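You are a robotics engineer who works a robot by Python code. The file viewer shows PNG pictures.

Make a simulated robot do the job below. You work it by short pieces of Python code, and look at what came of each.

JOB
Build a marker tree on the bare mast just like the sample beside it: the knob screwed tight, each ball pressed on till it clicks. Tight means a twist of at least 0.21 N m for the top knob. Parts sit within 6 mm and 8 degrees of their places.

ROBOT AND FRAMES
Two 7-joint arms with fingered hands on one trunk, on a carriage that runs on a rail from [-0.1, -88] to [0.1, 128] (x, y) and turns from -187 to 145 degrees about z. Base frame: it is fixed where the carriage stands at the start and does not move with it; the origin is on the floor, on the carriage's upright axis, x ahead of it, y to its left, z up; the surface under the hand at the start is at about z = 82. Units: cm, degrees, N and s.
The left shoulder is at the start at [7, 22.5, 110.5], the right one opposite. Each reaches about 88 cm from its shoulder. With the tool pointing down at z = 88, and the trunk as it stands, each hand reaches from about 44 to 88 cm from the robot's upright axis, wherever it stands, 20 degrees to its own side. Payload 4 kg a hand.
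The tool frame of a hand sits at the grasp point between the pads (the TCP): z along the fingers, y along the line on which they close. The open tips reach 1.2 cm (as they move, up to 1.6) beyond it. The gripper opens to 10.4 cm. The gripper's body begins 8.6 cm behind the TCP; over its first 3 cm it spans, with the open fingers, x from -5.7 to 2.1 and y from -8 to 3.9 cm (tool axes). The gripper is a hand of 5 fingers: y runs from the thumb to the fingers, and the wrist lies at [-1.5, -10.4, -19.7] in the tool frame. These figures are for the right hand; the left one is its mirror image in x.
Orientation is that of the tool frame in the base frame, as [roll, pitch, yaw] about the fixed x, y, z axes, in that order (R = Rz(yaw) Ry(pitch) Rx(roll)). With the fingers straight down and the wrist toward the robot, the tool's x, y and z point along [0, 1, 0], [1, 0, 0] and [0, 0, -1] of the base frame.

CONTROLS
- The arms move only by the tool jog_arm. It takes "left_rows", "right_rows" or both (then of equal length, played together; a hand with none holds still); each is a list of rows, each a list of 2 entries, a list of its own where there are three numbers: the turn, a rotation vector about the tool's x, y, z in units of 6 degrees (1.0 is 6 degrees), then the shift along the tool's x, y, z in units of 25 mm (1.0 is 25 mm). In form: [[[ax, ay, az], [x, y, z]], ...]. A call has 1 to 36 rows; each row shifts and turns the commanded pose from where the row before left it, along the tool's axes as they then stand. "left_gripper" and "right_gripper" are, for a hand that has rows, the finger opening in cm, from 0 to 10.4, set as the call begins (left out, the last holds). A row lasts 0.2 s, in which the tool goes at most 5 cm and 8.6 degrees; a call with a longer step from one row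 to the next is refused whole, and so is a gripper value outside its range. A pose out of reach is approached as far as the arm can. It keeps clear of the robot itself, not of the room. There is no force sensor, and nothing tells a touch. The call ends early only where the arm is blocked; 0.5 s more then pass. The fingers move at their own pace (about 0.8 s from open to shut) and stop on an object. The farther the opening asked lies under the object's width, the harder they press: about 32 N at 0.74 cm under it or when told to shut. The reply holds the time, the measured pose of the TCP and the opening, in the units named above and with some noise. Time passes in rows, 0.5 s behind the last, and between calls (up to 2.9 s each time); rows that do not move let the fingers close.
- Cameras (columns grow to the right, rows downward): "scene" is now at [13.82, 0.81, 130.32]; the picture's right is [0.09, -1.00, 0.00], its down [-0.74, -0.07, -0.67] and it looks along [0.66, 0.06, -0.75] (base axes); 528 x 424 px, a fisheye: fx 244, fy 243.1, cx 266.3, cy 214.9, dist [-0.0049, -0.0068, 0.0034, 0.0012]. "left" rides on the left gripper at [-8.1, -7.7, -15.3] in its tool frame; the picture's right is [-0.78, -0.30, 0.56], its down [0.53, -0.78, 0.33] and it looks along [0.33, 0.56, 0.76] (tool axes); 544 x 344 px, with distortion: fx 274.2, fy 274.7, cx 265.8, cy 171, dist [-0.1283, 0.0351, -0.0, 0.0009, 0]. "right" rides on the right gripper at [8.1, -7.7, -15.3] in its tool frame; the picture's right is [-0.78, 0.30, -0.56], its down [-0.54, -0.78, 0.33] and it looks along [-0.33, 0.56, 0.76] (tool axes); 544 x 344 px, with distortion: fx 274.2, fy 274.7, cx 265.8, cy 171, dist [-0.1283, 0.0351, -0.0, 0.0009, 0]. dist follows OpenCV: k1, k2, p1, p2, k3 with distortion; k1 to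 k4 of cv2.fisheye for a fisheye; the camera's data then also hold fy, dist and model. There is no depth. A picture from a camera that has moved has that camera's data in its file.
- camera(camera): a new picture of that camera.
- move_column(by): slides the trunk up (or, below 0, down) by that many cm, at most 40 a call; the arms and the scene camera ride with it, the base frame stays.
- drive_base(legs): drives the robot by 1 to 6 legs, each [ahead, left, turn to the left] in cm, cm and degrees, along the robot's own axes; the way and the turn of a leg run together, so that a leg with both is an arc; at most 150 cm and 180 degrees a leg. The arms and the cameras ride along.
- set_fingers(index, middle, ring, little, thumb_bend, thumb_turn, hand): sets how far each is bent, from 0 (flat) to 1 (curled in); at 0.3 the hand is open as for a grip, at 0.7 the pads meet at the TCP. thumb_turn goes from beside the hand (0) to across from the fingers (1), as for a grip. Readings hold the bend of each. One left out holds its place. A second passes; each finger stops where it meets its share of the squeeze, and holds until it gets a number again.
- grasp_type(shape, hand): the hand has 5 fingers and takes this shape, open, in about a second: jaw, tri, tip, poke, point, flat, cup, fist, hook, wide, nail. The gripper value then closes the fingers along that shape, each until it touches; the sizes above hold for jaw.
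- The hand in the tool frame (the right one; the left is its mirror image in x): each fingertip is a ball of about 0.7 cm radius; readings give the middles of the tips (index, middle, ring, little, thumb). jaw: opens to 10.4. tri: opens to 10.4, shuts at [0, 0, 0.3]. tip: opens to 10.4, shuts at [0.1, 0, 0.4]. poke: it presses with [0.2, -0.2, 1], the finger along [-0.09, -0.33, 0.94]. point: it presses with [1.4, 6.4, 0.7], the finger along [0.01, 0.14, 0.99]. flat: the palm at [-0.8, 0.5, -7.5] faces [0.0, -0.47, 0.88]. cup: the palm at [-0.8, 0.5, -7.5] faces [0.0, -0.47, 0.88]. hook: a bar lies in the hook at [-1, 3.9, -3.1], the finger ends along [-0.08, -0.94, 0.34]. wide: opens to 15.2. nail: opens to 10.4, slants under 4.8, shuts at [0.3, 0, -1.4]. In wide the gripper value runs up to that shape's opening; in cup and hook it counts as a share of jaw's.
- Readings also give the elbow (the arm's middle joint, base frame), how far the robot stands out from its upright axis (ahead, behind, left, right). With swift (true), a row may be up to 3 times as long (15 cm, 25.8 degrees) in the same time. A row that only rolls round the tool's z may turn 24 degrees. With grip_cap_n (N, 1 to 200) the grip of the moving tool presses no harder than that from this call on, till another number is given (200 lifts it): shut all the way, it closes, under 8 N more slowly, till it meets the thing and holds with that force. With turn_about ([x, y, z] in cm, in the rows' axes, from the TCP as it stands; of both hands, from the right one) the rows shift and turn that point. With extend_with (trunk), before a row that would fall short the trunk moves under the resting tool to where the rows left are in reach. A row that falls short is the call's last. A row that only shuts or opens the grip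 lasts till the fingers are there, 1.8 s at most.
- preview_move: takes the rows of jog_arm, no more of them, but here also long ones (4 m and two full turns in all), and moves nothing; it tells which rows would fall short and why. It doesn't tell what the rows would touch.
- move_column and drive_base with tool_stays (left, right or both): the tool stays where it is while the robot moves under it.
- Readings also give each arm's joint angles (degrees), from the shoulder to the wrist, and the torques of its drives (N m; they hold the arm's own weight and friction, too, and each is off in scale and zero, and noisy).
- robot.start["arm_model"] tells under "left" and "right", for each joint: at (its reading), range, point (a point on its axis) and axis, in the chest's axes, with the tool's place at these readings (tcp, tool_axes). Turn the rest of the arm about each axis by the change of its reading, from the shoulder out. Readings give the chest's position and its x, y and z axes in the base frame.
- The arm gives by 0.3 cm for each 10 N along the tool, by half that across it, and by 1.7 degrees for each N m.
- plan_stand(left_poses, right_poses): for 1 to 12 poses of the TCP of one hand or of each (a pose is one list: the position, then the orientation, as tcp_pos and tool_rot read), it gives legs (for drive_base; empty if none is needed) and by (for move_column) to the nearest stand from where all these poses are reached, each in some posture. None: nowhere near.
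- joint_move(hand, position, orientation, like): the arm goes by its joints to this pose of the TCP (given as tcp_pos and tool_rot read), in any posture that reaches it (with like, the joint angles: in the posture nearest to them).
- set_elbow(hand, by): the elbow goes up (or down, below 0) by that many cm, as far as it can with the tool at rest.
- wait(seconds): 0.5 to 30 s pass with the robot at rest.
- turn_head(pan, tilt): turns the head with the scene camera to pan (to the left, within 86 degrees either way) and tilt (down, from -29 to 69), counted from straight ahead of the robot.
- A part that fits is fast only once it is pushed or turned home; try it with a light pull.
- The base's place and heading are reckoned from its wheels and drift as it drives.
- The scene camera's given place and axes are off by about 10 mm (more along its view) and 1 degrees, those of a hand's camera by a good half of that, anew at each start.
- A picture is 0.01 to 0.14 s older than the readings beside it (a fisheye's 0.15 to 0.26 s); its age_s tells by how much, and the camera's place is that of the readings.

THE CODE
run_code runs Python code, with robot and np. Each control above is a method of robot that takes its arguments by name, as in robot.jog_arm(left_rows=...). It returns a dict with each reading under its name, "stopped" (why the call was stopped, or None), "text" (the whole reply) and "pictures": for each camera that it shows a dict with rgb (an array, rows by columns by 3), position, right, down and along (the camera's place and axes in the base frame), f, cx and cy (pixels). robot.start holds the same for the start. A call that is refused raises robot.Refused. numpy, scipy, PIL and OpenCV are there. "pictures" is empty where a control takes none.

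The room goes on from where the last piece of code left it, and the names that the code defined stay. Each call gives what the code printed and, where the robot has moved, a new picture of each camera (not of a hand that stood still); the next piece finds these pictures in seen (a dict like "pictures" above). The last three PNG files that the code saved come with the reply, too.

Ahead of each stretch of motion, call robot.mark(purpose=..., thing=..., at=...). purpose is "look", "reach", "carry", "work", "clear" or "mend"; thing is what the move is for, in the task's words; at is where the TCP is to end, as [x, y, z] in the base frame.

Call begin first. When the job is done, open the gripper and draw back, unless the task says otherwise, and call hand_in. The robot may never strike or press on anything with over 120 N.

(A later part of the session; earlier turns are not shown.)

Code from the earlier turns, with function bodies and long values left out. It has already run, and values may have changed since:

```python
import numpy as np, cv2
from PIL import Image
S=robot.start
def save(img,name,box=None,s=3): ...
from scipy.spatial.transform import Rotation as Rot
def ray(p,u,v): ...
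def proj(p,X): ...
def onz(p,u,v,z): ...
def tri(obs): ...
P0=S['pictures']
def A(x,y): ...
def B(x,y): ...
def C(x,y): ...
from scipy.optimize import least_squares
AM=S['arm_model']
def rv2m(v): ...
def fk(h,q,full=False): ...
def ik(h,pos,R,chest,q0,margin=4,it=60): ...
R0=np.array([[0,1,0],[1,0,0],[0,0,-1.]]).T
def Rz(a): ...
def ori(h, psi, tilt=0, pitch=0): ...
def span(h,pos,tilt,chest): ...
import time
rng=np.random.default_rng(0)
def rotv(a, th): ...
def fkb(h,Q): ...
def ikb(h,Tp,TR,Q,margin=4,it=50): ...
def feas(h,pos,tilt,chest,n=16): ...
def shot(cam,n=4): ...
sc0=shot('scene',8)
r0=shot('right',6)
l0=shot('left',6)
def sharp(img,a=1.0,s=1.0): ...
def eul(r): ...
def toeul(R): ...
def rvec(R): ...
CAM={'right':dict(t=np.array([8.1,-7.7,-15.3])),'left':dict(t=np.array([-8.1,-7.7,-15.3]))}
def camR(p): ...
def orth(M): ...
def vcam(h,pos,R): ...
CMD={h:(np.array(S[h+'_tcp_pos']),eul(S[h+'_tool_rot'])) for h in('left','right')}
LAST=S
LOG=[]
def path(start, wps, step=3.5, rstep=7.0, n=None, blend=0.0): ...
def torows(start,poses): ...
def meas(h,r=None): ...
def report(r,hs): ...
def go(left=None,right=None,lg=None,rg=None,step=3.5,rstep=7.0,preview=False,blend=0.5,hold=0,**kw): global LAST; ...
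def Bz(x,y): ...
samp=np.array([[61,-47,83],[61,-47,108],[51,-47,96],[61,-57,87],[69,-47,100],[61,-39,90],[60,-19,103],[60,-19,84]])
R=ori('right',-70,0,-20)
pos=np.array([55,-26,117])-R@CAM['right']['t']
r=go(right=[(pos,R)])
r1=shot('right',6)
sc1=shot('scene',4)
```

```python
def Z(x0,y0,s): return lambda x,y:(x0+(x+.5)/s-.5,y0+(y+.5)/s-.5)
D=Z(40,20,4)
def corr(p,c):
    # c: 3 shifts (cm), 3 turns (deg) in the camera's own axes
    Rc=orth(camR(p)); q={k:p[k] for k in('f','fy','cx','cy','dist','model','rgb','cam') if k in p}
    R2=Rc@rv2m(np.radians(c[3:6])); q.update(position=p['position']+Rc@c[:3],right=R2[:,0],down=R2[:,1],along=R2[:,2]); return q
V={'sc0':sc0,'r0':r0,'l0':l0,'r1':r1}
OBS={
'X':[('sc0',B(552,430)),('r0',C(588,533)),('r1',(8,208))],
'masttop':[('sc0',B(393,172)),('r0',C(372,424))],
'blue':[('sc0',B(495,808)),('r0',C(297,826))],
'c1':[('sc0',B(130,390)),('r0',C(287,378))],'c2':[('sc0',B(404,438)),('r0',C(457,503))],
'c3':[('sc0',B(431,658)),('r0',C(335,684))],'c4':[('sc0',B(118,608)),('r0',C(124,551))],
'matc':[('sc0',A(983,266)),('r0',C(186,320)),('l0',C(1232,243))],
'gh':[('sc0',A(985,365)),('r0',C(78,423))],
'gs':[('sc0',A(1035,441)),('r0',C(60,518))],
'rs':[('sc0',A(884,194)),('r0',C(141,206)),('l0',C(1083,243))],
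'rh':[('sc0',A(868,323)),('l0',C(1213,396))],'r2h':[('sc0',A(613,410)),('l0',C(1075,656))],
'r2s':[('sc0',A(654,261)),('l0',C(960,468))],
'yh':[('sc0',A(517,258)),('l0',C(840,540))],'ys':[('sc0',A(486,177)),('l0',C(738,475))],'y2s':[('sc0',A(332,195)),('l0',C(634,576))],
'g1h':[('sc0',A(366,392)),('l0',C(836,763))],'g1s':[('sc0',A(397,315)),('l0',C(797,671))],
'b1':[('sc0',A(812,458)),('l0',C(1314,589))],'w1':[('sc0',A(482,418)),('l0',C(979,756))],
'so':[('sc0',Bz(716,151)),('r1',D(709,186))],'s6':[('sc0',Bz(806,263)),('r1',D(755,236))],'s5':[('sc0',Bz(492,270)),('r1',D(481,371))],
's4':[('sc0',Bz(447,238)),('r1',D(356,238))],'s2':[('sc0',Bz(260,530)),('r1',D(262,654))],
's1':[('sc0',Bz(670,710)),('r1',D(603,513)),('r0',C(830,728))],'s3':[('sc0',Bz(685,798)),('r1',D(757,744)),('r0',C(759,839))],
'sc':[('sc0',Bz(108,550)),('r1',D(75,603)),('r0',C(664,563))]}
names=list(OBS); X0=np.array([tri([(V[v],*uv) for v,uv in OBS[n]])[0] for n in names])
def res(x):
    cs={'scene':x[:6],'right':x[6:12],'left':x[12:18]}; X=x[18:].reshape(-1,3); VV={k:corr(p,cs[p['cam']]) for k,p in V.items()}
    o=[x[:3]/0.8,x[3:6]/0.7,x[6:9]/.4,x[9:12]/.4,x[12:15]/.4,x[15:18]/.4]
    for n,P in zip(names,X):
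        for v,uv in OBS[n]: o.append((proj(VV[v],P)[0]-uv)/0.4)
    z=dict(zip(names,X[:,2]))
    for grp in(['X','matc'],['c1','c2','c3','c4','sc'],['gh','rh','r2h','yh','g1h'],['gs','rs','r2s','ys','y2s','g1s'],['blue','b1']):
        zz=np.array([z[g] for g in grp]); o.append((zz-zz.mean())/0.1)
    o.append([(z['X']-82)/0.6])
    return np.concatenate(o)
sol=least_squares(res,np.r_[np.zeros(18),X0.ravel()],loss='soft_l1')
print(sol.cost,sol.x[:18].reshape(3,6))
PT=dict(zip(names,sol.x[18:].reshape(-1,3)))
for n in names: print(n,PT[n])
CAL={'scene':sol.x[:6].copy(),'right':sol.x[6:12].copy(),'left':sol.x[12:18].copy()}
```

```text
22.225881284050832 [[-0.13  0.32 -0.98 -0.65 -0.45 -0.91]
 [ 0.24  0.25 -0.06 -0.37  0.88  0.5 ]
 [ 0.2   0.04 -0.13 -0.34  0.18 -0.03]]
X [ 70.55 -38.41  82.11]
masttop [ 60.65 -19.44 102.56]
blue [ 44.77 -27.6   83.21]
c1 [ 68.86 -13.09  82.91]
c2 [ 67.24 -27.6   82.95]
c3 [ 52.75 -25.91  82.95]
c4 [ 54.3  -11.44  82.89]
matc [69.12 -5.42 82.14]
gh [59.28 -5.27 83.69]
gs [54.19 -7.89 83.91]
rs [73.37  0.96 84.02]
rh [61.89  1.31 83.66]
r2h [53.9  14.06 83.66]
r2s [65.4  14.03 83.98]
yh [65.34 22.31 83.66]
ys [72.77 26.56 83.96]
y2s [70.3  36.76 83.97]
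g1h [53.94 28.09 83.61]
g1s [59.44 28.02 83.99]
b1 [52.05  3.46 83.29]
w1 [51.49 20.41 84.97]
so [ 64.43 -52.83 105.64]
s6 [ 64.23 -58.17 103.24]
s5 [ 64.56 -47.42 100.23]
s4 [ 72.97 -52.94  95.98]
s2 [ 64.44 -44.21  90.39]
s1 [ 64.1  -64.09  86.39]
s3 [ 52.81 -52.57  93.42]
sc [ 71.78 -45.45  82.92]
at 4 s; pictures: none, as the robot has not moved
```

```python
from scipy.ndimage import map_coordinates
I3=np.eye(3)
def Box(c,R,h,n=(6,6,3),solid=True,edges=True): return dict(t='box',c=np.asarray(c,float),R=R,h=np.asarray(h,float),n=n,solid=solid,edges=edges)
def Cyl(c,R,r,h,n=(28,4),solid=True): return dict(t='cyl',c=np.asarray(c,float),R=R,r=r,h=h,n=n,solid=solid,edges=True)
def Sph(c,r,n=28): return dict(t='sph',c=np.asarray(c,float),r=r,n=n,solid=True,edges=True)
def Poly(P,n=6,closed=True): return dict(t='poly',P=np.asarray(P,float),n=n,closed=closed,solid=False,edges=True)
def Circ(c,R,r,n=24): return dict(t='circ',c=np.asarray(c,float),R=R,r=r,n=n,solid=False,edges=True)
def _lin(n): return (np.arange(n)+0.9)/(n+0.8)*2-1
_BC={}
def edges(prims,cam):
    Xs=[];Ts=[]
    for p in prims:
        if not p['edges']: continue
        t=p['t']
        if t=='box':
            if p['n'] not in _BC:
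                L=[];T=[]
                for a in range(3):
                    b,c=(a+1)%3,(a+2)%3
                    for sb in(-1,1):
                        for sc_ in(-1,1):
                            x=np.zeros((p['n'][a],3)); x[:,a]=_lin(p['n'][a]); x[:,b]=sb; x[:,c]=sc_; L.append(x); T.append(np.tile(I3[a],(len(x),1)))
                _BC[p['n']]=(np.vstack(L),np.vstack(T))
            L,T=_BC[p['n']]; Xs.append(p['c']+(L*p['h'])@p['R'].T); Ts.append(T@p['R'].T)
        elif t in('cyl','circ'):
            n=p['n'][0] if t=='cyl' else p['n']; a=np.arange(n)*2*np.pi/n; R=p['R']
            u=np.outer(np.cos(a),R[:,0])+np.outer(np.sin(a),R[:,1]); v=np.outer(-np.sin(a),R[:,0])+np.outer(np.cos(a),R[:,1])
            for s in((-p['h'],p['h']) if t=='cyl' else (0,)):
                Xs.append(p['c']+s*R[:,2]+p['r']*u); Ts.append(v)
            if t=='cyl':
                d=R.T@(cam-p['c']); rho=np.hypot(d[0],d[1]); b=np.arctan2(d[1],d[0]); g=np.arccos(min(1,p['r']/rho))
                for s in(-1,1):
                    e=R@[np.cos(b+s*g),np.sin(b+s*g),0]; Xs.append(p['c']+p['r']*e+np.outer(_lin(p['n'][1])*p['h'],R[:,2])); Ts.append(np.tile(R[:,2],(p['n'][1],1)))
        elif t=='sph':
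            d=cam-p['c']; L=np.linalg.norm(d); d=d/L; e1=np.array([d[2],0,-d[0]]); e1/=np.linalg.norm(e1); e2=np.array([d[1]*e1[2],d[2]*e1[0]-d[0]*e1[2],-d[1]*e1[0]])
            a=np.arange(p['n'])*2*np.pi/p['n']; r=p['r']; rr=r*np.sqrt(1-(r/L)**2)
            Xs.append(p['c']+d*r*r/L+rr*(np.outer(np.cos(a),e1)+np.outer(np.sin(a),e2))); Ts.append(np.outer(-np.sin(a),e1)+np.outer(np.cos(a),e2))
        elif t=='poly':
            P=p['P']
            for i in range(len(P)-(0 if p['closed'] else 1)):
                a,b=P[i],P[(i+1)%len(P)]; Xs.append((a+b)/2+np.outer(_lin(p['n']),(b-a)/2)); Ts.append(np.tile((b-a)/np.linalg.norm(b-a),(p['n'],1)))
    return np.vstack(Xs),np.vstack(Ts)
def visible(prims,cam,X,shr=0.015):
    vis=np.ones(len(X),bool); d=X-cam; L=np.linalg.norm(d,axis=1); d=d/L[:,None]
    with np.errstate(all='ignore'):
      for p in prims:
        if not p['solid']: continue
        if p['t']=='sph':
            o=cam-p['c']; b=d@o; disc=b*b-(o@o-(p['r']-shr)**2); t0=-b-np.sqrt(disc); vis&=~((disc>0)&(t0<L)&(t0>0))
        else:
            o=p['R'].T@(cam-p['c']); dl=d@p['R']
            if p['t']=='box':
                h=p['h']-shr; a=(-h-o)/dl; b=(h-o)/dl; t0=np.minimum(a,b).max(1); t1=np.maximum(a,b).min(1)
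            else:
                aa=dl[:,0]**2+dl[:,1]**2; b=(dl[:,:2]@o[:2])/aa; disc=b*b-(o[:2]@o[:2]-(p['r']-shr)**2)/aa; sq=np.sqrt(disc)
                h=p['h']-shr; za=(-h-o[2])/dl[:,2]; zb=(h-o[2])/dl[:,2]
                t0=np.maximum(-b-sq,np.minimum(za,zb)); t1=np.minimum(-b+sq,np.maximum(za,zb))
            vis&=~((t0<t1)&(t0<L)&(t1>0))
    return vis
def search(p,prims,w,mask=None,thr=4.0):
    X,T=edges(prims,p['position']); uv=proj(p,X); t=proj(p,X+0.02*T)-uv; tl=np.linalg.norm(t,axis=1); t/=np.maximum(tl,1e-9)[:,None]; n=np.stack([-t[:,1],t[:,0]],1)
    H,W=p['rgb'].shape[:2]; c=(X-p['position']); cosang=c@p['along']/np.linalg.norm(c,axis=1)
    ok=visible(prims,p['position'],X)&(uv[:,0]>3)&(uv[:,0]<W-4)&(uv[:,1]>3)&(uv[:,1]<H-4)&(cosang>0.45)
    if mask is not None:
        ii=np.clip(uv.round().astype(int),0,[W-1,H-1]); ok&=~mask[ii[:,1],ii[:,0]]
    idx=np.where(ok)[0]
    if len(idx)==0: return dict(idx=idx,n=n[idx],q=uv[idx],w=np.zeros(0),all=uv[idx])
    img=p['rgb'].astype(np.float32); s=np.arange(-w-1,w+1.01,0.25)
    prof=0
    for o in(-0.8,0,0.8):
        pts=uv[idx,None]+s[None,:,None]*n[idx,None]+o*t[idx,None]
        prof=prof+np.stack([map_coordinates(img[...,k],[pts[...,1],pts[...,0]],order=1,mode='nearest') for k in range(3)],-1)/3
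    g=np.linalg.norm(prof[:,6:]-prof[:,:-6],axis=2)/1.5; ss=s[3:-3]
    g=cv2.GaussianBlur(g.astype(np.float32),(5,1),1.0)
    pk=np.zeros_like(g,bool); pk[:,1:-1]=(g[:,1:-1]>=g[:,:-2])&(g[:,1:-1]>g[:,2:])
    sc_=np.where(pk,np.sqrt(g)*np.exp(-0.5*(ss/(0.7*w))**2),0); j=np.clip(sc_.argmax(1),1,len(ss)-2); r=np.arange(len(j))
    a,b,c=g[r,j-1],g[r,j],g[r,j+1]; off=ss[j]+0.25*np.clip(0.5*(a-c)/np.minimum(a-2*b+c,-1e-6),-1,1)
    good=(sc_.max(1)>0)&(b>thr)
    return dict(idx=idx[good],n=n[idx][good],q=(uv[idx]+off[:,None]*n[idx])[good],w=np.sqrt(np.minimum(b[good]/25,1)),all=uv[idx])
def efit(par,free,build,ws=(3,2,1.5,1.5),verbose=True,extra=None):
    # free: {name:(prior, sigma)}; build(par)-> list of (pic, prims, mask)
    par=dict(par); keys=list(free); pr=np.array([free[k][0] for k in keys],float); sg=np.array([free[k][1] for k in keys],float)
    for w in ws:
        M=[search(p,pr_,w,m) for p,pr_,m in build(par)]
        def f(pp):
            o=[]
            for (p,prims,_),m in zip(build(pp),M):
                if len(m['idx']): o.append(((proj(p,edges(prims,p['position'])[0][m['idx']])-m['q'])*m['n']).sum(1))
            return np.concatenate(o)
        wt=np.concatenate([m['w'] for m in M]); r0=f(par)
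        J=np.stack([(f({**par,k:par[k]+1e-3})-r0)/1e-3 for k in keys],1); x=np.array([par[k] for k in keys],float); dx=np.zeros(len(x))
        if extra is not None:
            e0=np.array(extra(par)); JE=np.stack([(np.array(extra({**par,k:par[k]+1e-3}))-e0)/1e-3 for k in keys],1)
        else: e0=np.zeros(1); JE=np.zeros((1,len(x)))
        for it in range(12):
            r=r0+J@dx; c=max(0.3,w*0.25*(1-it/12)); ww=wt**2/(1+(r/c)**2)/0.6**2
            Hs=J.T@(J*ww[:,None])+np.diag(1/sg**2)+JE.T@JE; dx=-np.linalg.solve(Hs,J.T@(ww*r0)+(x-pr)/sg**2+JE.T@e0)
        for k,v in zip(keys,x+dx): par[k]=float(v)
    r=r0+J@dx; sd=np.sqrt(np.diag(np.linalg.inv(Hs))); par['_sd']=dict(zip(keys,sd))
    if verbose:
        print('n',[len(m['idx']) for m in M],'med|r| %.2f'%np.median(np.abs(r)),'inl %.2f'%np.mean(np.abs(r)<0.6))
        print(' '.join('%s=%.2f(%.2f)'%(k,par[k],s) for k,s in zip(keys,sd)))
    return par
def overlay(p,prims,name,box=None,s=4,mask=None,pts=None,ret=False):
    H,W=p['rgb'].shape[:2]; X,_=edges(prims,p['position']); c=X-p['position']; ok=visible(prims,p['position'],X)&(c@p['along']/np.linalg.norm(c,axis=1)>0.45); uv=proj(p,X[ok])
    if box is None: box=(0,0,W,H)
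    x0,y0,x1,y1=[int(v) for v in box]; x0=max(x0,0); y0=max(y0,0)
    im=cv2.resize(p['rgb'][y0:y1,x0:x1],None,fx=s,fy=s,interpolation=cv2.INTER_CUBIC).copy()
    for u,v in uv:
        if 0<=u<W-1 and 0<=v<H-1 and not(mask is not None and mask[int(v),int(u)]): cv2.circle(im,(int(round((u-x0+.5)*s-.5)),int(round((v-y0+.5)*s-.5))),1,(0,255,255),-1)
    if pts is not None:
        for u,v in proj(p,pts): cv2.drawMarker(im,(int((u-x0+.5)*s),int((v-y0+.5)*s)),(255,0,255),cv2.MARKER_CROSS,12,1)
    if ret: return im
    Image.fromarray(im).save(name)
G=dict(zt=82.1,pa=7.3,ph=0.85,mw=0.5,mh=18.2,sr=0.35,sh=1.5,hw=1.6,hh=1.4,ow=0.6,bw=0.6,bh=0.8,Lr=11.5,Ly=8.5,Lg=5.5,oh=0.8,br=1.15,bz=3.3,so=1.45,si=0.8,hb=1.4,hwh=2.8,orr=1.3,oz=4.5,kr=1.4,kh=1.6,
  mx=60.75,my=-19.5,ma=-6.3,sx=64.4,sy=-52.75,sa=-1.5,Xx=70.55,Xy=-38.41,Xa=-22.,Xl=4.1,Xw=0.65,pr=0.4,pz=1.85)
def sq(c,R,w,n=4): return Poly([c+R@[a*w,b*w,0] for a,b in((1,1),(-1,1),(-1,-1),(1,-1))],n)
def arm(g,col,o,R,ball=False,hole=True,dense=1):
    L=g['L'+col]; nb={'r':16,'y':12,'g':7}[col]*dense; x0=g['hw']-0.1; x1=L+g['oh']
    P=[Box(o+R@[0,0,g['hh']/2],R,[g['hw'],g['hw'],g['hh']/2],(6*dense,6*dense,2*dense)),Box(o+R@[(x0+x1)/2,0,g['bh']/2],R,[(x1-x0)/2,g['bw'],g['bh']/2],(nb,2*dense,1))]
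    if hole: P.append(sq(o+R@[0,0,g['hh']],R,g['ow'],3*dense))
    if ball: P.append(Sph(o+R@[L,0,g['bz']],g['br']))
    else: P.append(Box(o+R@[L,0,1.3],R,[.55,.55,.75],edges=False))
    return P
def sleeve(g,col,o,R=I3,hole=True,dense=1):
    h=g['hb'] if col=='b' else g['hwh']; P=[Cyl(o+R@[0,0,h/2],R,g['so'],h/2,(24*dense,(2 if col=='b' else 4)*dense))]
    if hole: P.append(Circ(o+R@[0,0,h],R,g['si'],16*dense))
    return P
STACK=[('r',-90),('w',0),('y',90),('b',0),('r',180),('b',0),('y',0),('w',0),('g',90),('b',0),('g',-90)]
def hgt(g,c): return g['hb'] if c=='b' else g['hwh'] if c=='w' else g['hh']
def tree(g,x,y,a,n,top=False,stud=True):
    R=Rz(a); z=g['zt']+g['ph']; P=[Box([x,y,g['zt']+g['ph']/2],R,[g['pa'],g['pa'],g['ph']/2],(20,20,1))]
    if n<11: P.append(Box([x,y,z+g['mh']/2],R,[g['mw'],g['mw'],g['mh']/2],(2,2,30)))
    if not top and stud: P.append(Cyl([x,y,z+g['mh']+g['sh']/2],R,g['sr'],g['sh']/2,(10,4)))
    for c,d in STACK[:n]:
        o=np.array([x,y,z]); P+=sleeve(g,c,o,hole=False) if c in'wb' else arm(g,c,o,Rz(a+d),True,False); z+=hgt(g,c)
    if top: P+=[Cyl([x,y,z+g['kh']/2],R,g['kr'],g['kh']/2),Sph([x,y,z+g['oz']],g['orr'])]
    return P
def cross(g):
    l,w=g['Xl'],g['Xw']; pts=[]
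    for k in range(4):
        for a,b in((w,-w),(l,-w),(l,w)): pts.append(np.array([g['Xx'],g['Xy'],g['zt']+0.02])+Rz(g['Xa']+90*k)@[a,b,0])
    return [Poly(pts,4)]
def hd(a,b): d=PT[b]-PT[a]; return float(np.degrees(np.arctan2(d[1],d[0])))
sc0c=corr(sc0,CAL['scene'])
y2=onz(sc0c,*A(303,287),83.6)
for n,p,a in[('r1',PT['rh'],hd('rh','rs')),('r2',PT['r2h'],hd('r2h','r2s')),('y1',PT['yh'],hd('yh','ys')),('g1',PT['g1h'],hd('g1h','g1s')),('g2',PT['gh'],hd('gh','gs')),('y2',y2,np.degrees(np.arctan2(*(PT['y2s']-y2)[1::-1])))]:
    G[n+'x'],G[n+'y'],G[n+'a']=p[0],p[1],a
for n,p in[('b1',PT['b1']),('b2',onz(sc0c,*A(910,622),83.5)),('b3',PT['blue']),('w1',PT['w1']),('w2',onz(sc0c,*A(929,730),84.9)),('kn',onz(sc0c,*A(1042,562),83.1)),('ob',onz(sc0c,*A(1058,671),83.7))]+[('B%d'%(i+1),onz(sc0c,*A(*uv),83.7)) for i,uv in enumerate([(758,579),(607,571),(412,582),(316,645),(256,592),(153,600)])]:
    G[n+'x'],G[n+'y']=p[:2]
G['gz']=1.65; G['oz0']=1.75
ARMS=['r1','r2','y1','y2','g1','g2']; SLV=['b1','b2','b3','w1','w2']; BALLS=['B%d'%i for i in range(1,7)]
def loose(g,names,balls=()):
    P=[]
    for n in names:
        o=np.array([g[n+'x'],g[n+'y'],g['zt']])
        if n in ARMS: P+=arm(g,n[0],o,Rz(g[n+'a']),n in balls)
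        elif n in SLV: P+=sleeve(g,n[0],o)
        elif n in BALLS: P.append(Sph(o+[0,0,g['gz']],g['br']))
        elif n=='ob': P.append(Sph(o+[0,0,g['oz0']],g['orr']))
        elif n=='kn': P.append(Cyl(o+[0,0,g['kh']/2],I3,g['kr'],g['kh']/2))
    return P
ALL=ARMS+SLV+BALLS+['ob','kn']
def world0(g): return tree(g,g['mx'],g['my'],g['ma'],0)+tree(g,g['sx'],g['sy'],g['sa'],11,True)+cross(g)+loose(g,ALL)
for c in CAL:
    for i in range(6): G['c'+c[0]+str(i)]=CAL[c][i]
def cal(g,p): return corr(p,np.array([g['c'+p['cam'][0]+str(i)] for i in range(6)]))
overlay(cal(G,r1),world0(G),'a.png',(0,20,300,300),4); overlay(cal(G,r0),world0(G),'b.png',(0,60,340,344),4); overlay(cal(G,l0),world0(G),'c.png',(240,70,544,344),4)
print({k:round(float(v),1) for k,v in G.items() if k[:2] in ALL})
```

```text
{'r1x': 61.9, 'r1y': 1.3, 'r1a': -1.8, 'r2x': 53.9, 'r2y': 14.1, 'r2a': -0.2, 'y1x': 65.3, 'y1y': 22.3, 'y1a': 29.8, 'g1x': 53.9, 'g1y': 28.1, 'g1a': -0.7, 'g2x': 59.3, 'g2y': -5.3, 'g2a': -152.7, 'y2x': 61.8, 'y2y': 35.4, 'y2a': 9.4, 'b1x': 52.1, 'b1y': 3.5, 'b2x': 42.8, 'b2y': -1.9, 'b3x': 44.8, 'b3y': -27.6, 'w1x': 51.5, 'w1y': 20.4, 'w2x': 36.6, 'w2y': -2.9, 'knx': 47.0, 'kny': -8.2, 'obx': 40.6, 'oby': -8.7, 'B1x': 44.3, 'B1y': 5.2, 'B2x': 43.9, 'B2y': 12.3, 'B3x': 42.0, 'B3y': 21.6, 'B4x': 37.8, 'B4y': 25.3, 'B5x': 40.2, 'B5y': 29.5, 'B6x': 38.8, 'B6y': 35.1}
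at 4 s; pictures: a.png, b.png, c.png
```

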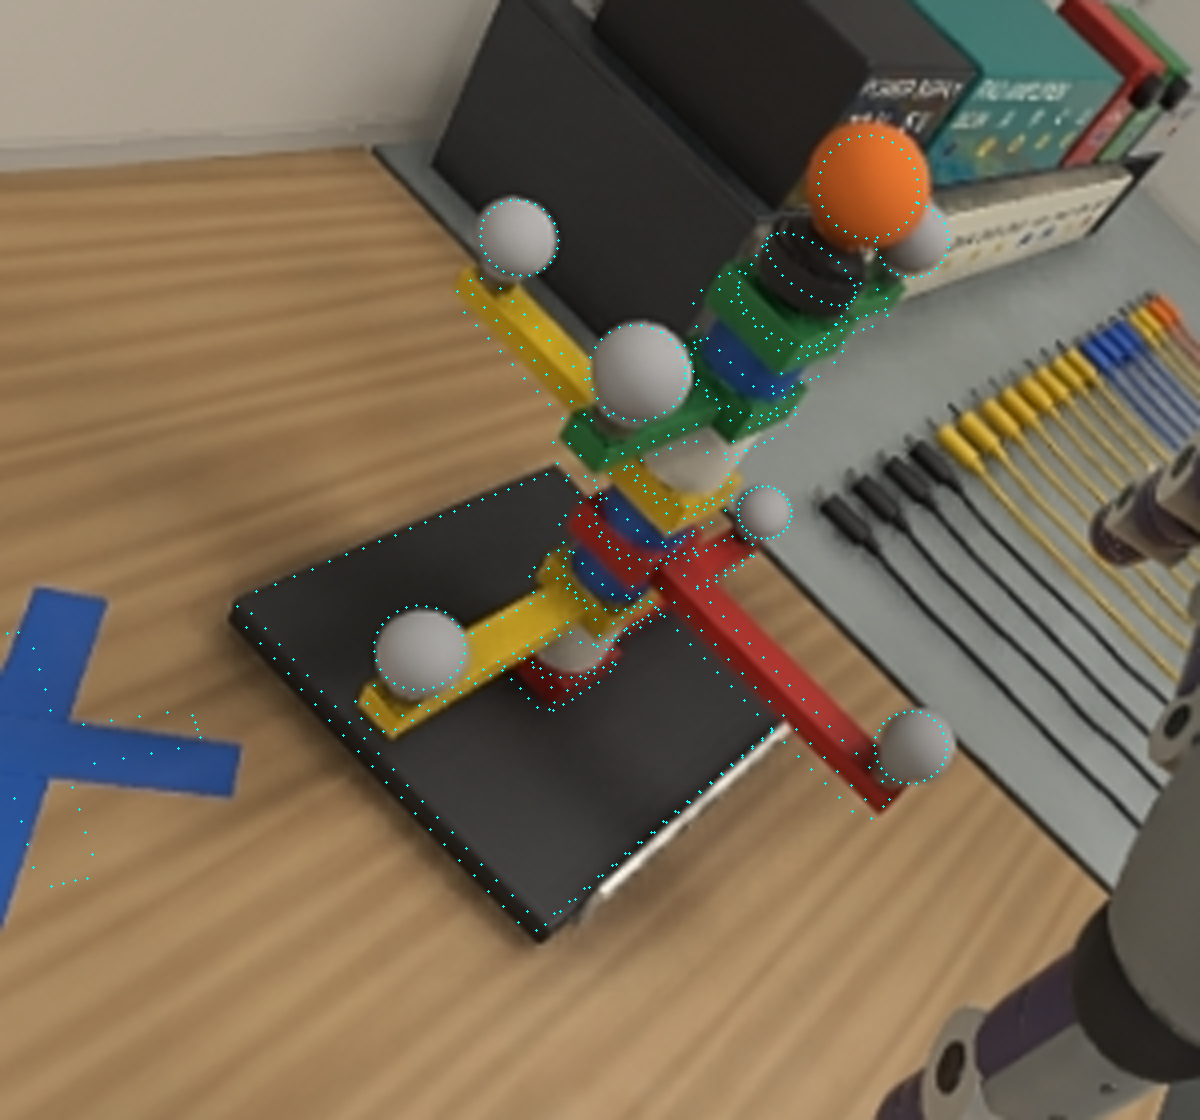

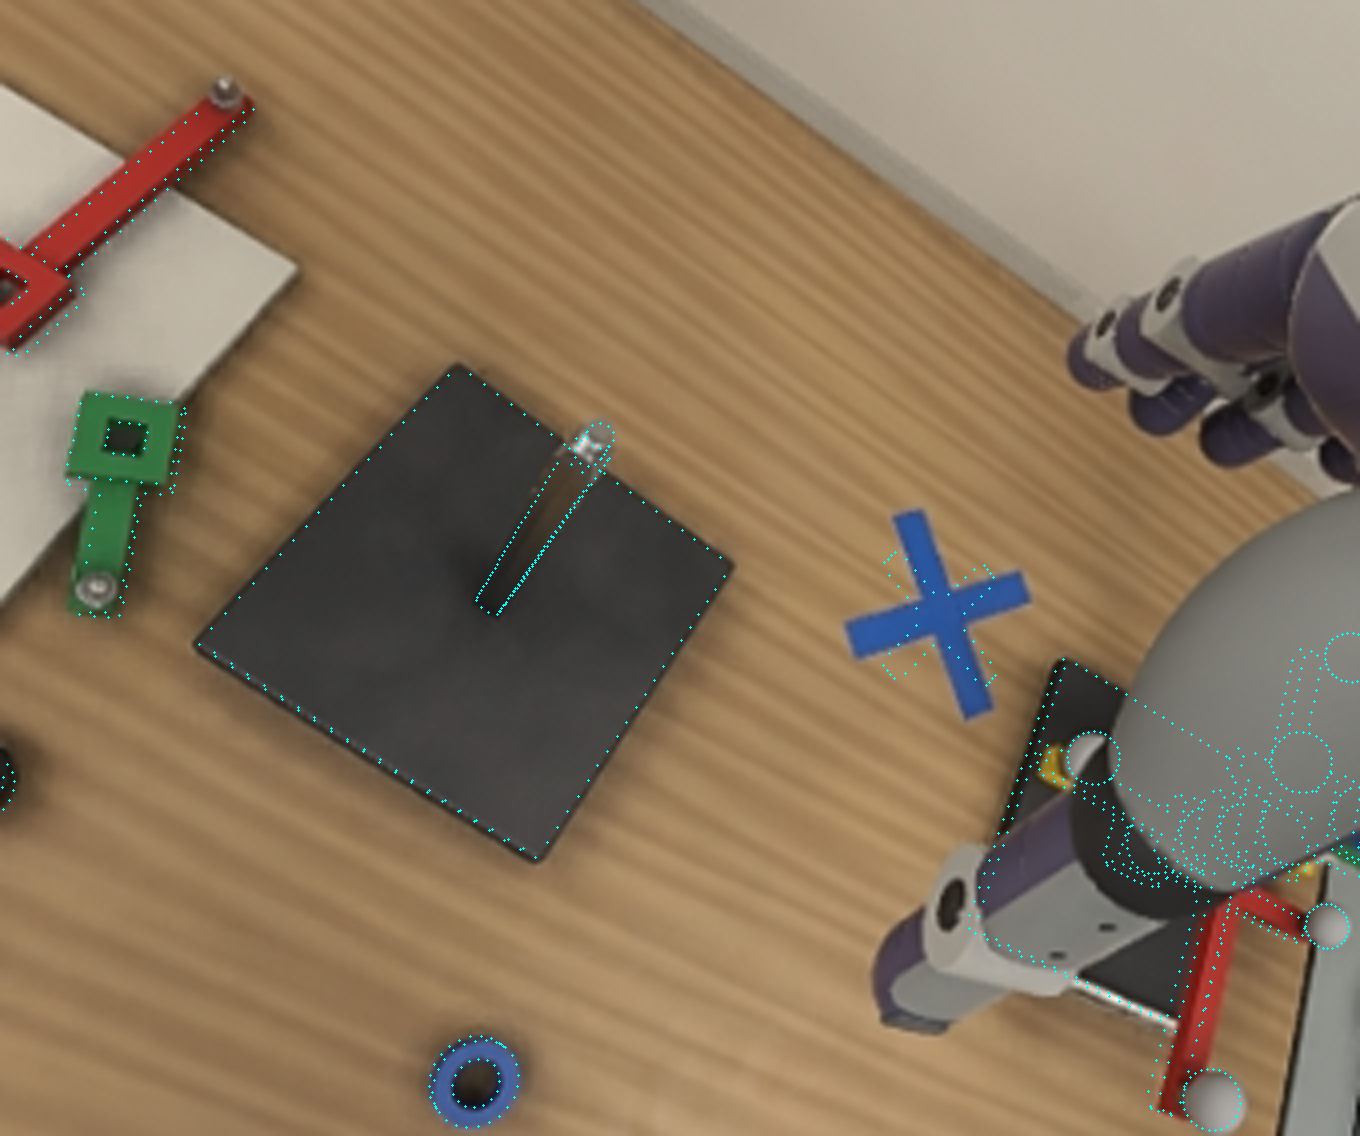

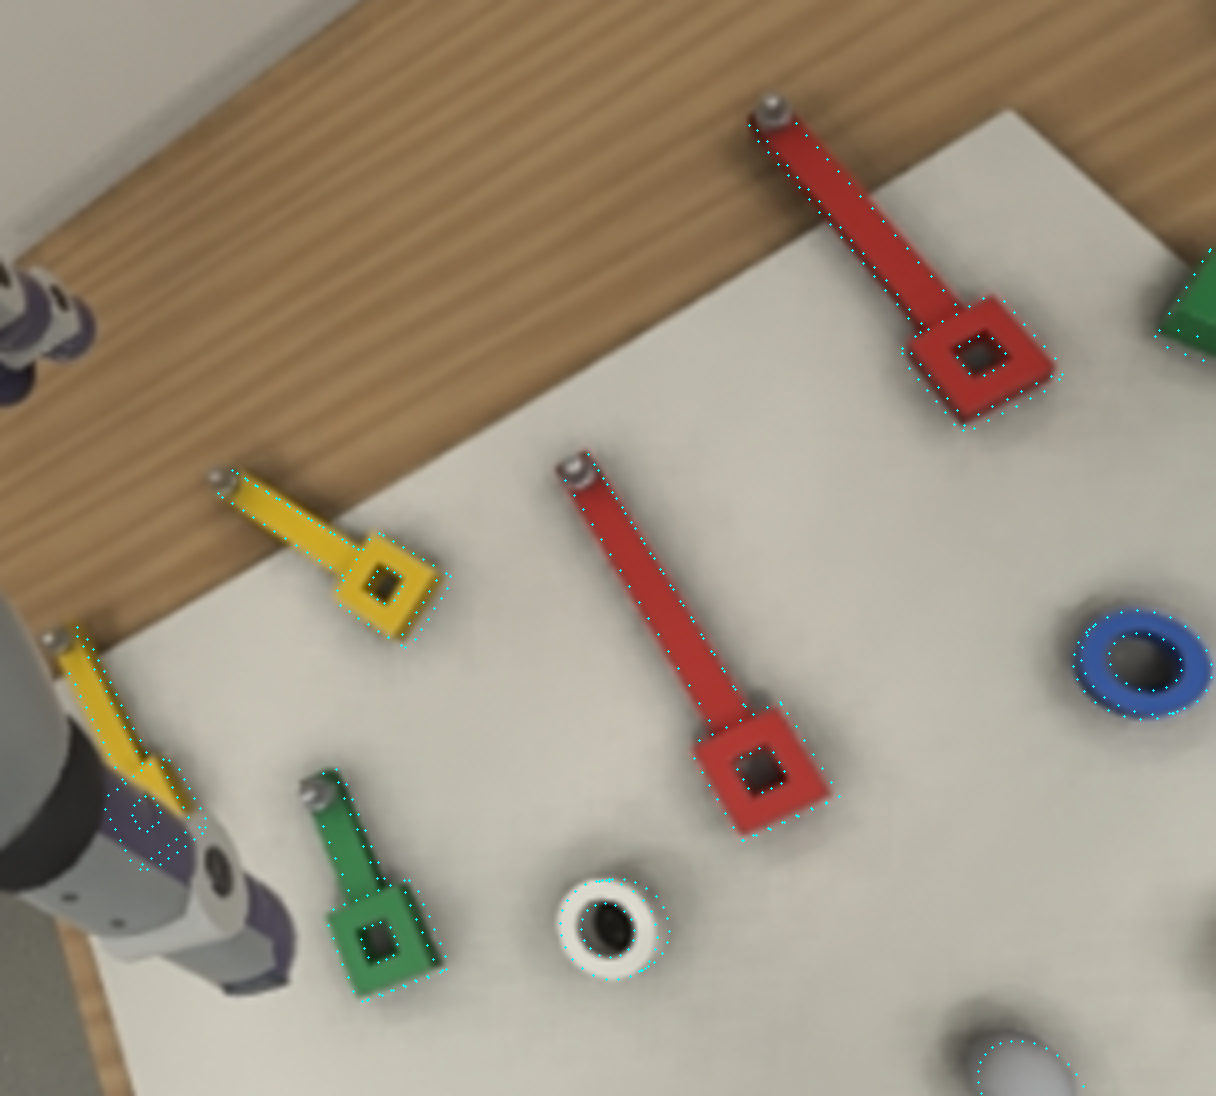

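```python
def arm(g,col,o,R,ball=False,hole=True,dense=1):
    L=g['L'+col]; nb={'r':16,'y':12,'g':7}[col]*dense; x0=g['hw']-0.1; x1=L+g['oh']
    P=[Box(o+R@[0,0,g['hh']/2],R,[g['hw'],g['hw'],g['hh']/2],(6*dense,6*dense,2*dense)),Box(o+R@[(x0+x1)/2,0,g['b0']+g['bh']/2],R,[(x1-x0)/2,g['bw'],g['bh']/2],(nb,2*dense,1))]
    if hole: P.append(sq(o+R@[0,0,g['hh']],R,g['ow'],3*dense))
    if ball: P+=[Sph(o+R@[L,0,g['bz']],g['br'],28*dense),Box(o+R@[L,0,1.9],R,[.6,.6,.8],edges=False)]
    else: P.append(Box(o+R@[L,0,1.7],R,[.55,.55,.6],edges=False))
    return P
G.update(b0=0.3,hw=1.5,hh=1.35,hb=1.45,hwh=2.85,Xl=5.,Xw=.72,pa=7.4,orr=1.4,kr=1.3,ow=.56)
e=onz(cal(G,r0),*Z(0,60,4)(1025,587),82.1); G['Xa']=float(np.degrees(np.arctan2(e[1]-G['Xy'],e[0]-G['Xx']))); print(G['Xa'])
def pmask(poly,mirror=False):
    m=np.zeros((344,544),np.uint8); P=np.array(poly,float)
    if mirror: P[:,0]=531.6-P[:,0]
    cv2.fillPoly(m,[P.round().astype(np.int32)],1); return m>0
openpoly=[(212,322),(212,296),(236,268),(264,252),(272,228),(300,196),(296,176),(262,160),(262,140),(290,120),(335,102),(375,104),(560,215),(560,350),(425,350),(365,268),(300,298),(270,314),(240,326)]
MO={'right':pmask(openpoly),'left':pmask(openpoly,True)}
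VIEWS=[(sc0,world0,None),(r0,world0,MO['right']),(l0,world0,MO['left']),(r1,world0,MO['right'])]
def build(g):
    cache={}; out=[]
    for p,wf,m in VIEWS:
        if wf not in cache: cache[wf]=wf(g)
        out.append((cal(g,p),cache[wf],m))
    return out
FREE={}
for k in 'pa ph mw mh sr sh hw hh ow bw bh b0 Lr Ly Lg oh br bz so si hb hwh orr oz kr kh Xl Xw gz oz0'.split(): FREE[k]=(G[k],0.2)
FREE['zt']=(82,0.5)
for k in G:
    if k[:2] in ALL and len(k)==3 or k in('mx','my','ma','sx','sy','sa','Xx','Xy','Xa'): FREE[k]=(G[k],5. if k[-1]=='a' else 1.)
for c in 'srl':
    for i in range(6): FREE['c%s%d'%(c,i)]=(0,(0.8 if i<3 else 0.7) if c=='s' else 0.4)
t0=time.time()
G1=efit(G,FREE,build,ws=(3,2.5,2,1.5,1.5)); print(time.time()-t0)
overlay(cal(G1,r1),world0(G1),'a.png',(30,40,260,270),5); overlay(cal(G1,sc0),world0(G1),'b.png',(120,140,410,300),5); overlay(cal(G1,l0),world0(G1),'c.png',(240,70,544,344),4)
```

```text
-43.27688191515535
code9:66: RuntimeWarning: invalid value encountered in cast
  ii=np.clip(uv.round().astype(int),0,[W-1,H-1]); ok&=~mask[ii[:,1],ii[:,0]]
n [1990, 609, 501, 739] med|r| 0.19 inl 0.85
pa=7.45(0.02) ph=1.15(0.03) mw=0.59(0.01) mh=18.10(0.09) sr=0.35(0.02) sh=1.47(0.10) hw=1.48(0.01) hh=1.47(0.02) ow=0.62(0.01) bw=0.69(0.01) bh=0.93(0.02) b0=0.09(0.02) Lr=11.55(0.04) Ly=8.53(0.03) Lg=5.52(0.03) oh=0.79(0.02) br=1.22(0.01) bz=2.79(0.02) so=1.44(0.01) si=0.86(0.01) hb=1.36(0.02) hwh=2.81(0.03) orr=1.58(0.01) oz=3.85(0.03) kr=1.40(0.02) kh=1.36(0.04) Xl=5.43(0.03) Xw=0.93(0.02) gz=1.75(0.09) oz0=1.76(0.20) zt=82.20(0.24) mx=60.67(0.06) my=-19.51(0.07) ma=-6.27(0.18) sx=64.28(0.07) sy=-52.70(0.11) sa=-0.51(0.15) Xx=70.91(0.07) Xy=-38.34(0.10) Xa=-45.78(0.29) r1x=62.00(0.09) r1y=1.37(0.10) r1a=-1.98(0.18) r2x=53.94(0.12) r2y=14.13(0.11) r2a=-0.10(0.19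) y1x=65.50(0.14) y1y=22.46(0.14) y1a=29.13(0.27) g1x=53.97(0.15) g1y=28.19(0.15) g1a=0.06(0.42) g2x=59.42(0.08) g2y=-5.23(0.09) g2a=-155.83(0.50) y2x=62.09(0.17) y2y=35.51(0.18) y2a=9.25(0.57) b1x=52.11(0.10) b1y=3.51(0.09) b2x=42.72(0.10) b2y=-1.85(0.08) b3x=44.78(0.05) b3y=-27.59(0.06) w1x=51.56(0.13) w1y=20.47(0.13) w2x=36.56(0.10) w2y=-2.86(0.08) knx=47.35(0.09) kny=-8.15(0.08) obx=40.99(0.15) oby=-8.78(0.13) B1x=44.15(0.13) B1y=5.22(0.11) B2x=43.77(0.12) B2y=12.32(0.11) B3x=41.88(0.15) B3y=21.54(0.14) B4x=37.75(0.16) B4y=25.18(0.15) B5x=40.08(0.17) B5y=29.38(0.16) B6x=38.69(0.18) B6y=34.92(0.17) cs0=-0.21(0.13) cs1=0.52(0.22) cs2=-0.98(0.18) cs3=-0.35(0.09) cs4=-0.40(0.11) cs5=-0.84(0.09) cr0=0.24(0.10) cr1=0.46(0.14) cr2=-0.03(0.17) cr3=-0.22(0.09) cr4=0.92(0.08) cr5=0.77(0.09) cl0=0.26(0.21) cl1=0.07(0.20) cl2=-0.28(0.17) cl3=-0.28(0.22) cl4=-0.09(0.19) cl5=-0.10(0.17)
19.958725214004517
at 4 s; pictures: a.png, b.png, c.png
```

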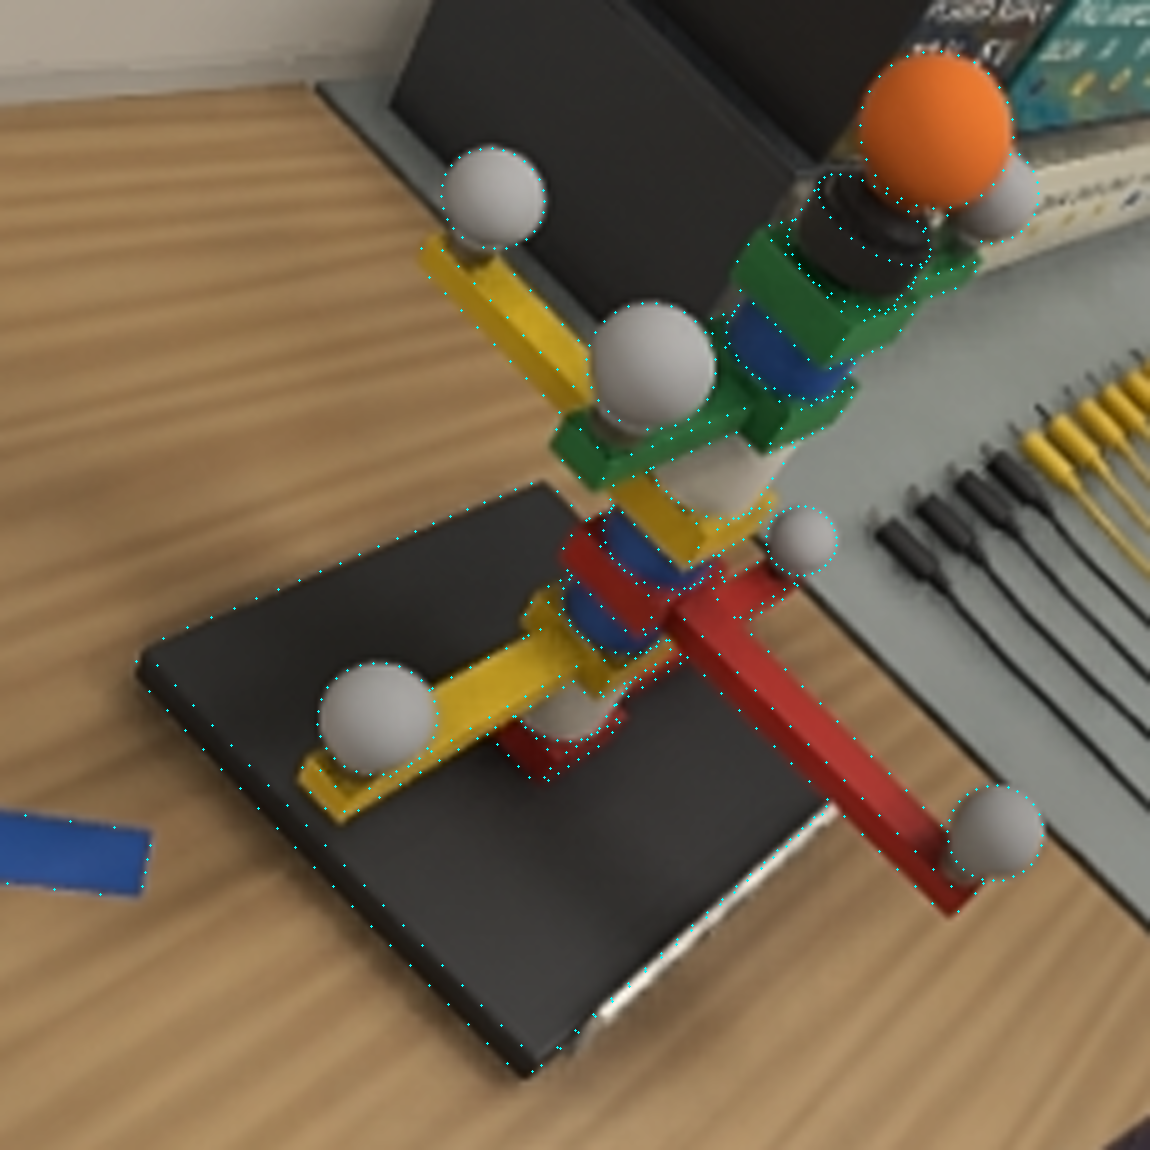

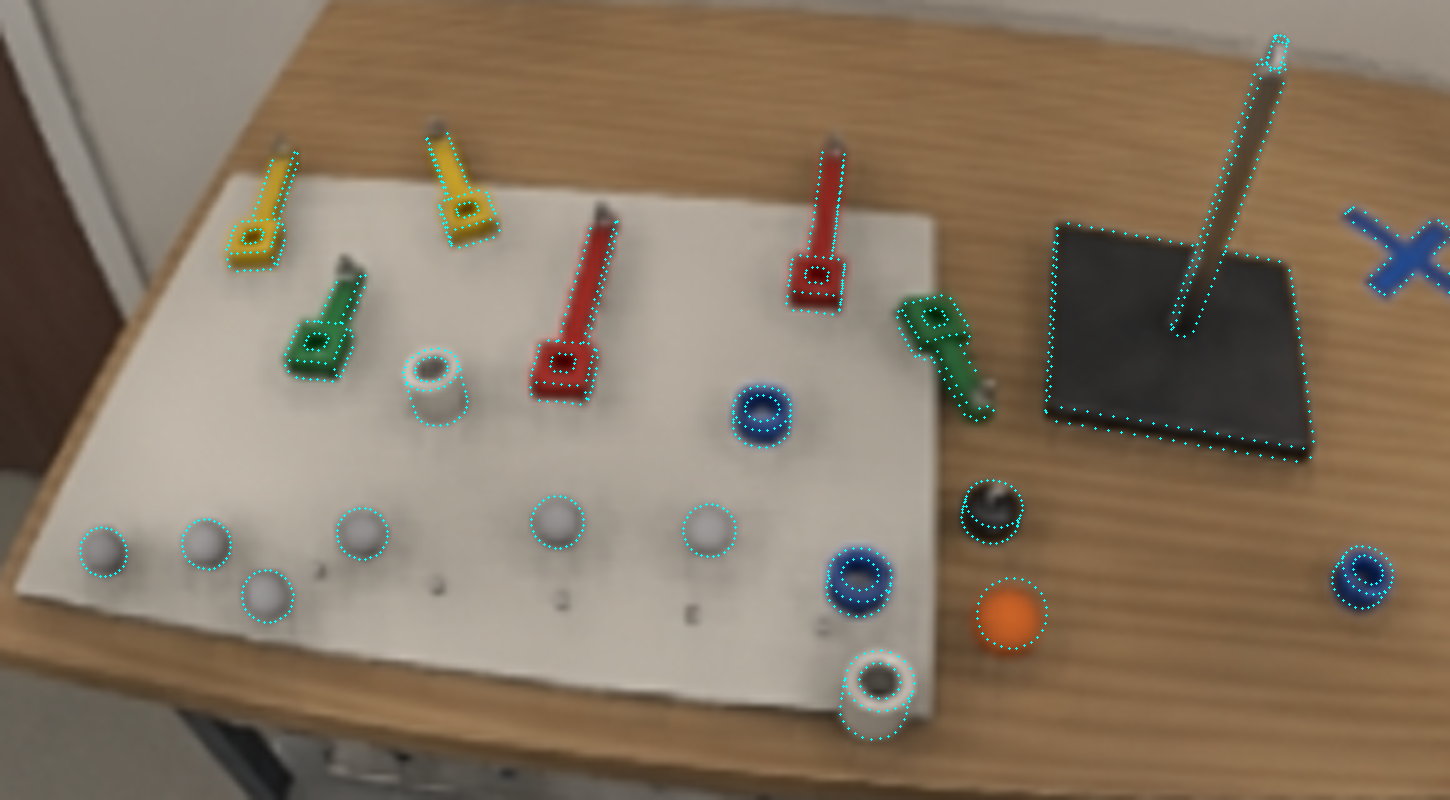

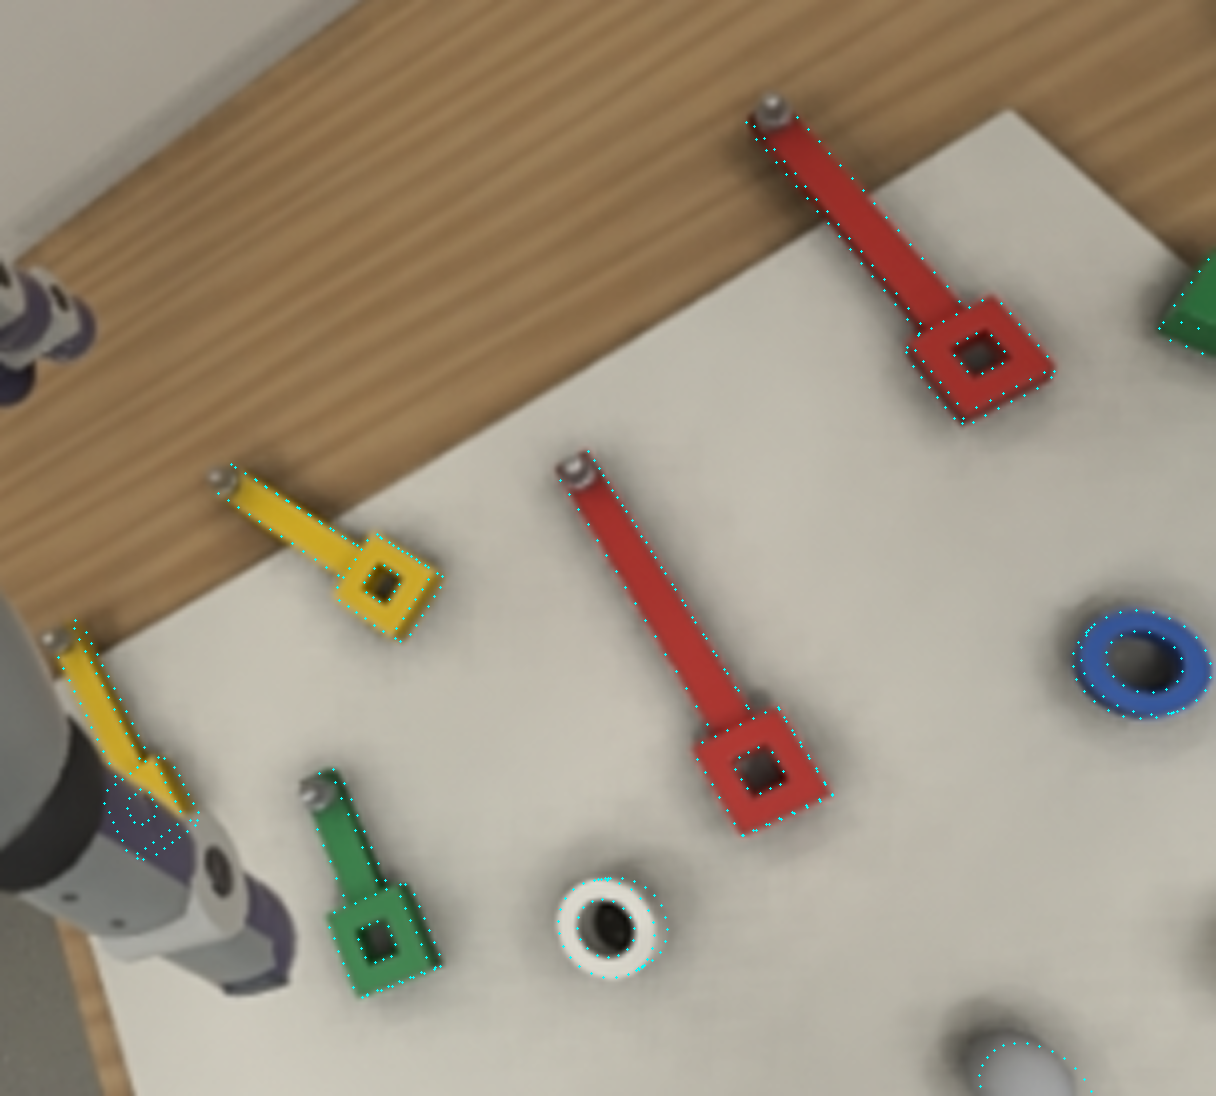

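```python
G=G1
def best(h,poses,chest,n=24):
    # best joint-limit margin (deg) over many postures, for each pose
    rg=np.array(AM[h]['range'])
    TR=np.repeat(np.array([p[1] for p in poses]),n,0); Tp=np.repeat(np.array([p[0] for p in poses]),n,0)-chest
    Q=rng.uniform(rg[:,0],rg[:,1],(len(TR),7)); Q[:,:4]=np.array(AM[h]['at'])[:4]+rng.normal(0,25,(len(TR),4))
    Q,e=ikb(h,Tp,TR,Q,margin=0,it=45)
    mg=np.minimum(Q-rg[:,0],rg[:,1]-Q).min(1); mg[e>0.15]=-1
    mg=mg.reshape(-1,n); j=mg.argmax(1)
    return mg.max(1),Q.reshape(-1,n,7)[np.arange(len(j)),j]
def P_(n,z,psi,t): return (np.array([G[n+'x'],G[n+'y'],z]),ori('right',psi,t))
L={'r2+':P_('r2',83.5,90,28),'r1+':P_('r1',83.5,88,28),'r1-':P_('r1',83.5,-92,28),'y1':P_('y1',83.5,-61,28),'y2':P_('y2',83.5,-81,28),'g1':P_('g1',83.5,-90,10),'g2':P_('g2',83.5,-66,0),
 'M0h':P_('m',105,-6,28),'M0l':P_('m',84,-6,28),'M0t':P_('m',105,-6,0),'M-h':P_('m',105,-96,28),'M-l':P_('m',91,-96,28),'M+h':P_('m',105,84,28),'M+l':P_('m',91,84,28),
 'w1':P_('w1',84,-10,28),'w2':P_('w2',84,-10,28),'b2':P_('b2',84,-10,28),'b3':P_('b3',84,-40,10),'kn':P_('kn',84,0,0),'ob':P_('ob',84,0,0),'B1':P_('B1',84,0,0),'B4':P_('B4',84,20,0),'B6':P_('B6',84,30,0)}
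print(' '*8+' '.join('%4s'%k for k in L))
for dz in(-6,0,8):
    for by in(0,10,20,28):
        m,_=best('right',list(L.values()),np.array([0,by,110.5+dz]))
        print('%3d %3d '%(dz,by)+' '.join('%4d'%x for x in m))
```

```text
r2+  r1+  r1-   y1   y2   g1   g2  M0h  M0l  M0t  M-h  M-l  M+h  M+l   w1   w2   b2   b3   kn   ob   B1   B4   B6
 -6   0   18   -1   13   -1   -1   -1   21   44   37   29    8   15   -1   18   22   -1    4    4   15    4   25    5   -1
 -6  10   33   17    8   10   -1   -1   18   46   43   34    6   11   -1    2   33   -1   -1    9   11   -1   13   20    8
 -6  20   34   13   17   25   -1    5   15   23   51   34   14   18   -1   -1   22   -1    1   20   12    1    6   13   25
 -6  28   28   -1   17   29   10   13   20   42   60   32   18   15   -1   -1   17    0    8   31   17    7    4    3   16
  0   0   16   -1   13   -1   -1   -1   23   40   39   33   10   16    8   20   22   -1    7    6   17    5   24    5   -1
  0  10   33    8   20   10   -1   -1   25   46   45   30   16    9   -1    7   35   -1    2   11   12    0   14   21    9
  0  20   40   -1   15   26   -1    4   24   51   57   42   17   17   -1   -1   24   -1    4   21   13    2    7   14   25
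  0  28   36   -1   12   32   10   16   26   51   56   42   15   21   -1   -1   19    3   11   33   19    9    6    4   17
  8   0    8   -1   13   -1   -1   -1   24   37   45   39   15   12   17   23   22    5   14   12   22   11   19    7   -1
  8  10   29   -1   22    7   -1   -1   16   43   51   40   13   15    3   -1   39    1   10   16   17    6   20   22   10
  8  20   37   -1   19   22   -1    5   25   55   63   47   21   26   -1   -1   30    4   12   26   19    8   13   20   27
  8  28   36   -1   24   23    9   16   29   55   53   48   20   29   -1   -1   26   11   18   38   24   14   12   10   22
at 4 s; pictures: none, as the robot has not moved
```

```python
for by in (8,11,14):
    off=np.array([0,by,0])
    p=np.array([G['r1x'],G['r1y'],83.6])-off
    wps=[(np.array([50,-28,108.]),ori('right',-30,10,-8)),(p+[-3,-3,20],ori('right',60,28)),(p+[0,0,8],ori('right',88,28)),(p,ori('right',88,28))]
    m=np.array([G['mx'],G['my'],0])-off
    PP=path(CMD['right'],wps,6,12)
    print(by,robot.preview_move(right_rows=torows(CMD['right'],PP))['text'][:700])
```

```text
8 right hand would fall short: row 12, 13, 14, 15, 16, 17 (row 12: joint 7 at its end (1 is at the shoulder); short by 1.7 cm and 8.0 degrees; another posture of the arm reaches the last pose; with extend_with the robot looks for a place from which the rows are in reach)
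right fingertips at the last pose, as now bent (base frame): [[62.1, -0.8, 83.5], [65.0, -7.1, 87.4], [66.7, -7.6, 87.3], [68.0, -7.7, 87.4], [61.7, -12.6, 83.5]]
11 right hand would fall short: row 12, 13, 14, 15, 16, 17 (row 12: joint 7 at its end (1 is at the shoulder); short by 1.9 cm and 10.0 degrees; another posture of the arm reaches the last pose; with extend_with the robot looks for a place from which the rows are in reach)
right fingertips at the last pose, as now bent (base frame): [[62.1, -3.8, 83.5], [65.0, -10.2, 87.4], [66.7, -10.6, 87.3], [68.0, -10.7, 87.4], [61.7, -15.6, 83.5]]
14 right hand would fall short: row 12, 13, 14, 15, 16, 17 (row 12: joint 7 at its end (1 is at the shoulder); short by 2.0 cm and 12.0 degrees; another posture of the arm reaches the last pose; with extend_with the robot looks for a place from which the rows are in reach)
right fingertips at the last pose, as now bent (base frame): [[62.1, -6.8, 83.5], [64.9, -13.1, 87.4], [66.7, -13.6, 87.4], [68.0, -13.6, 87.5], [61.7, -18.6, 83.5]]
at 4 s; pictures: scene
```

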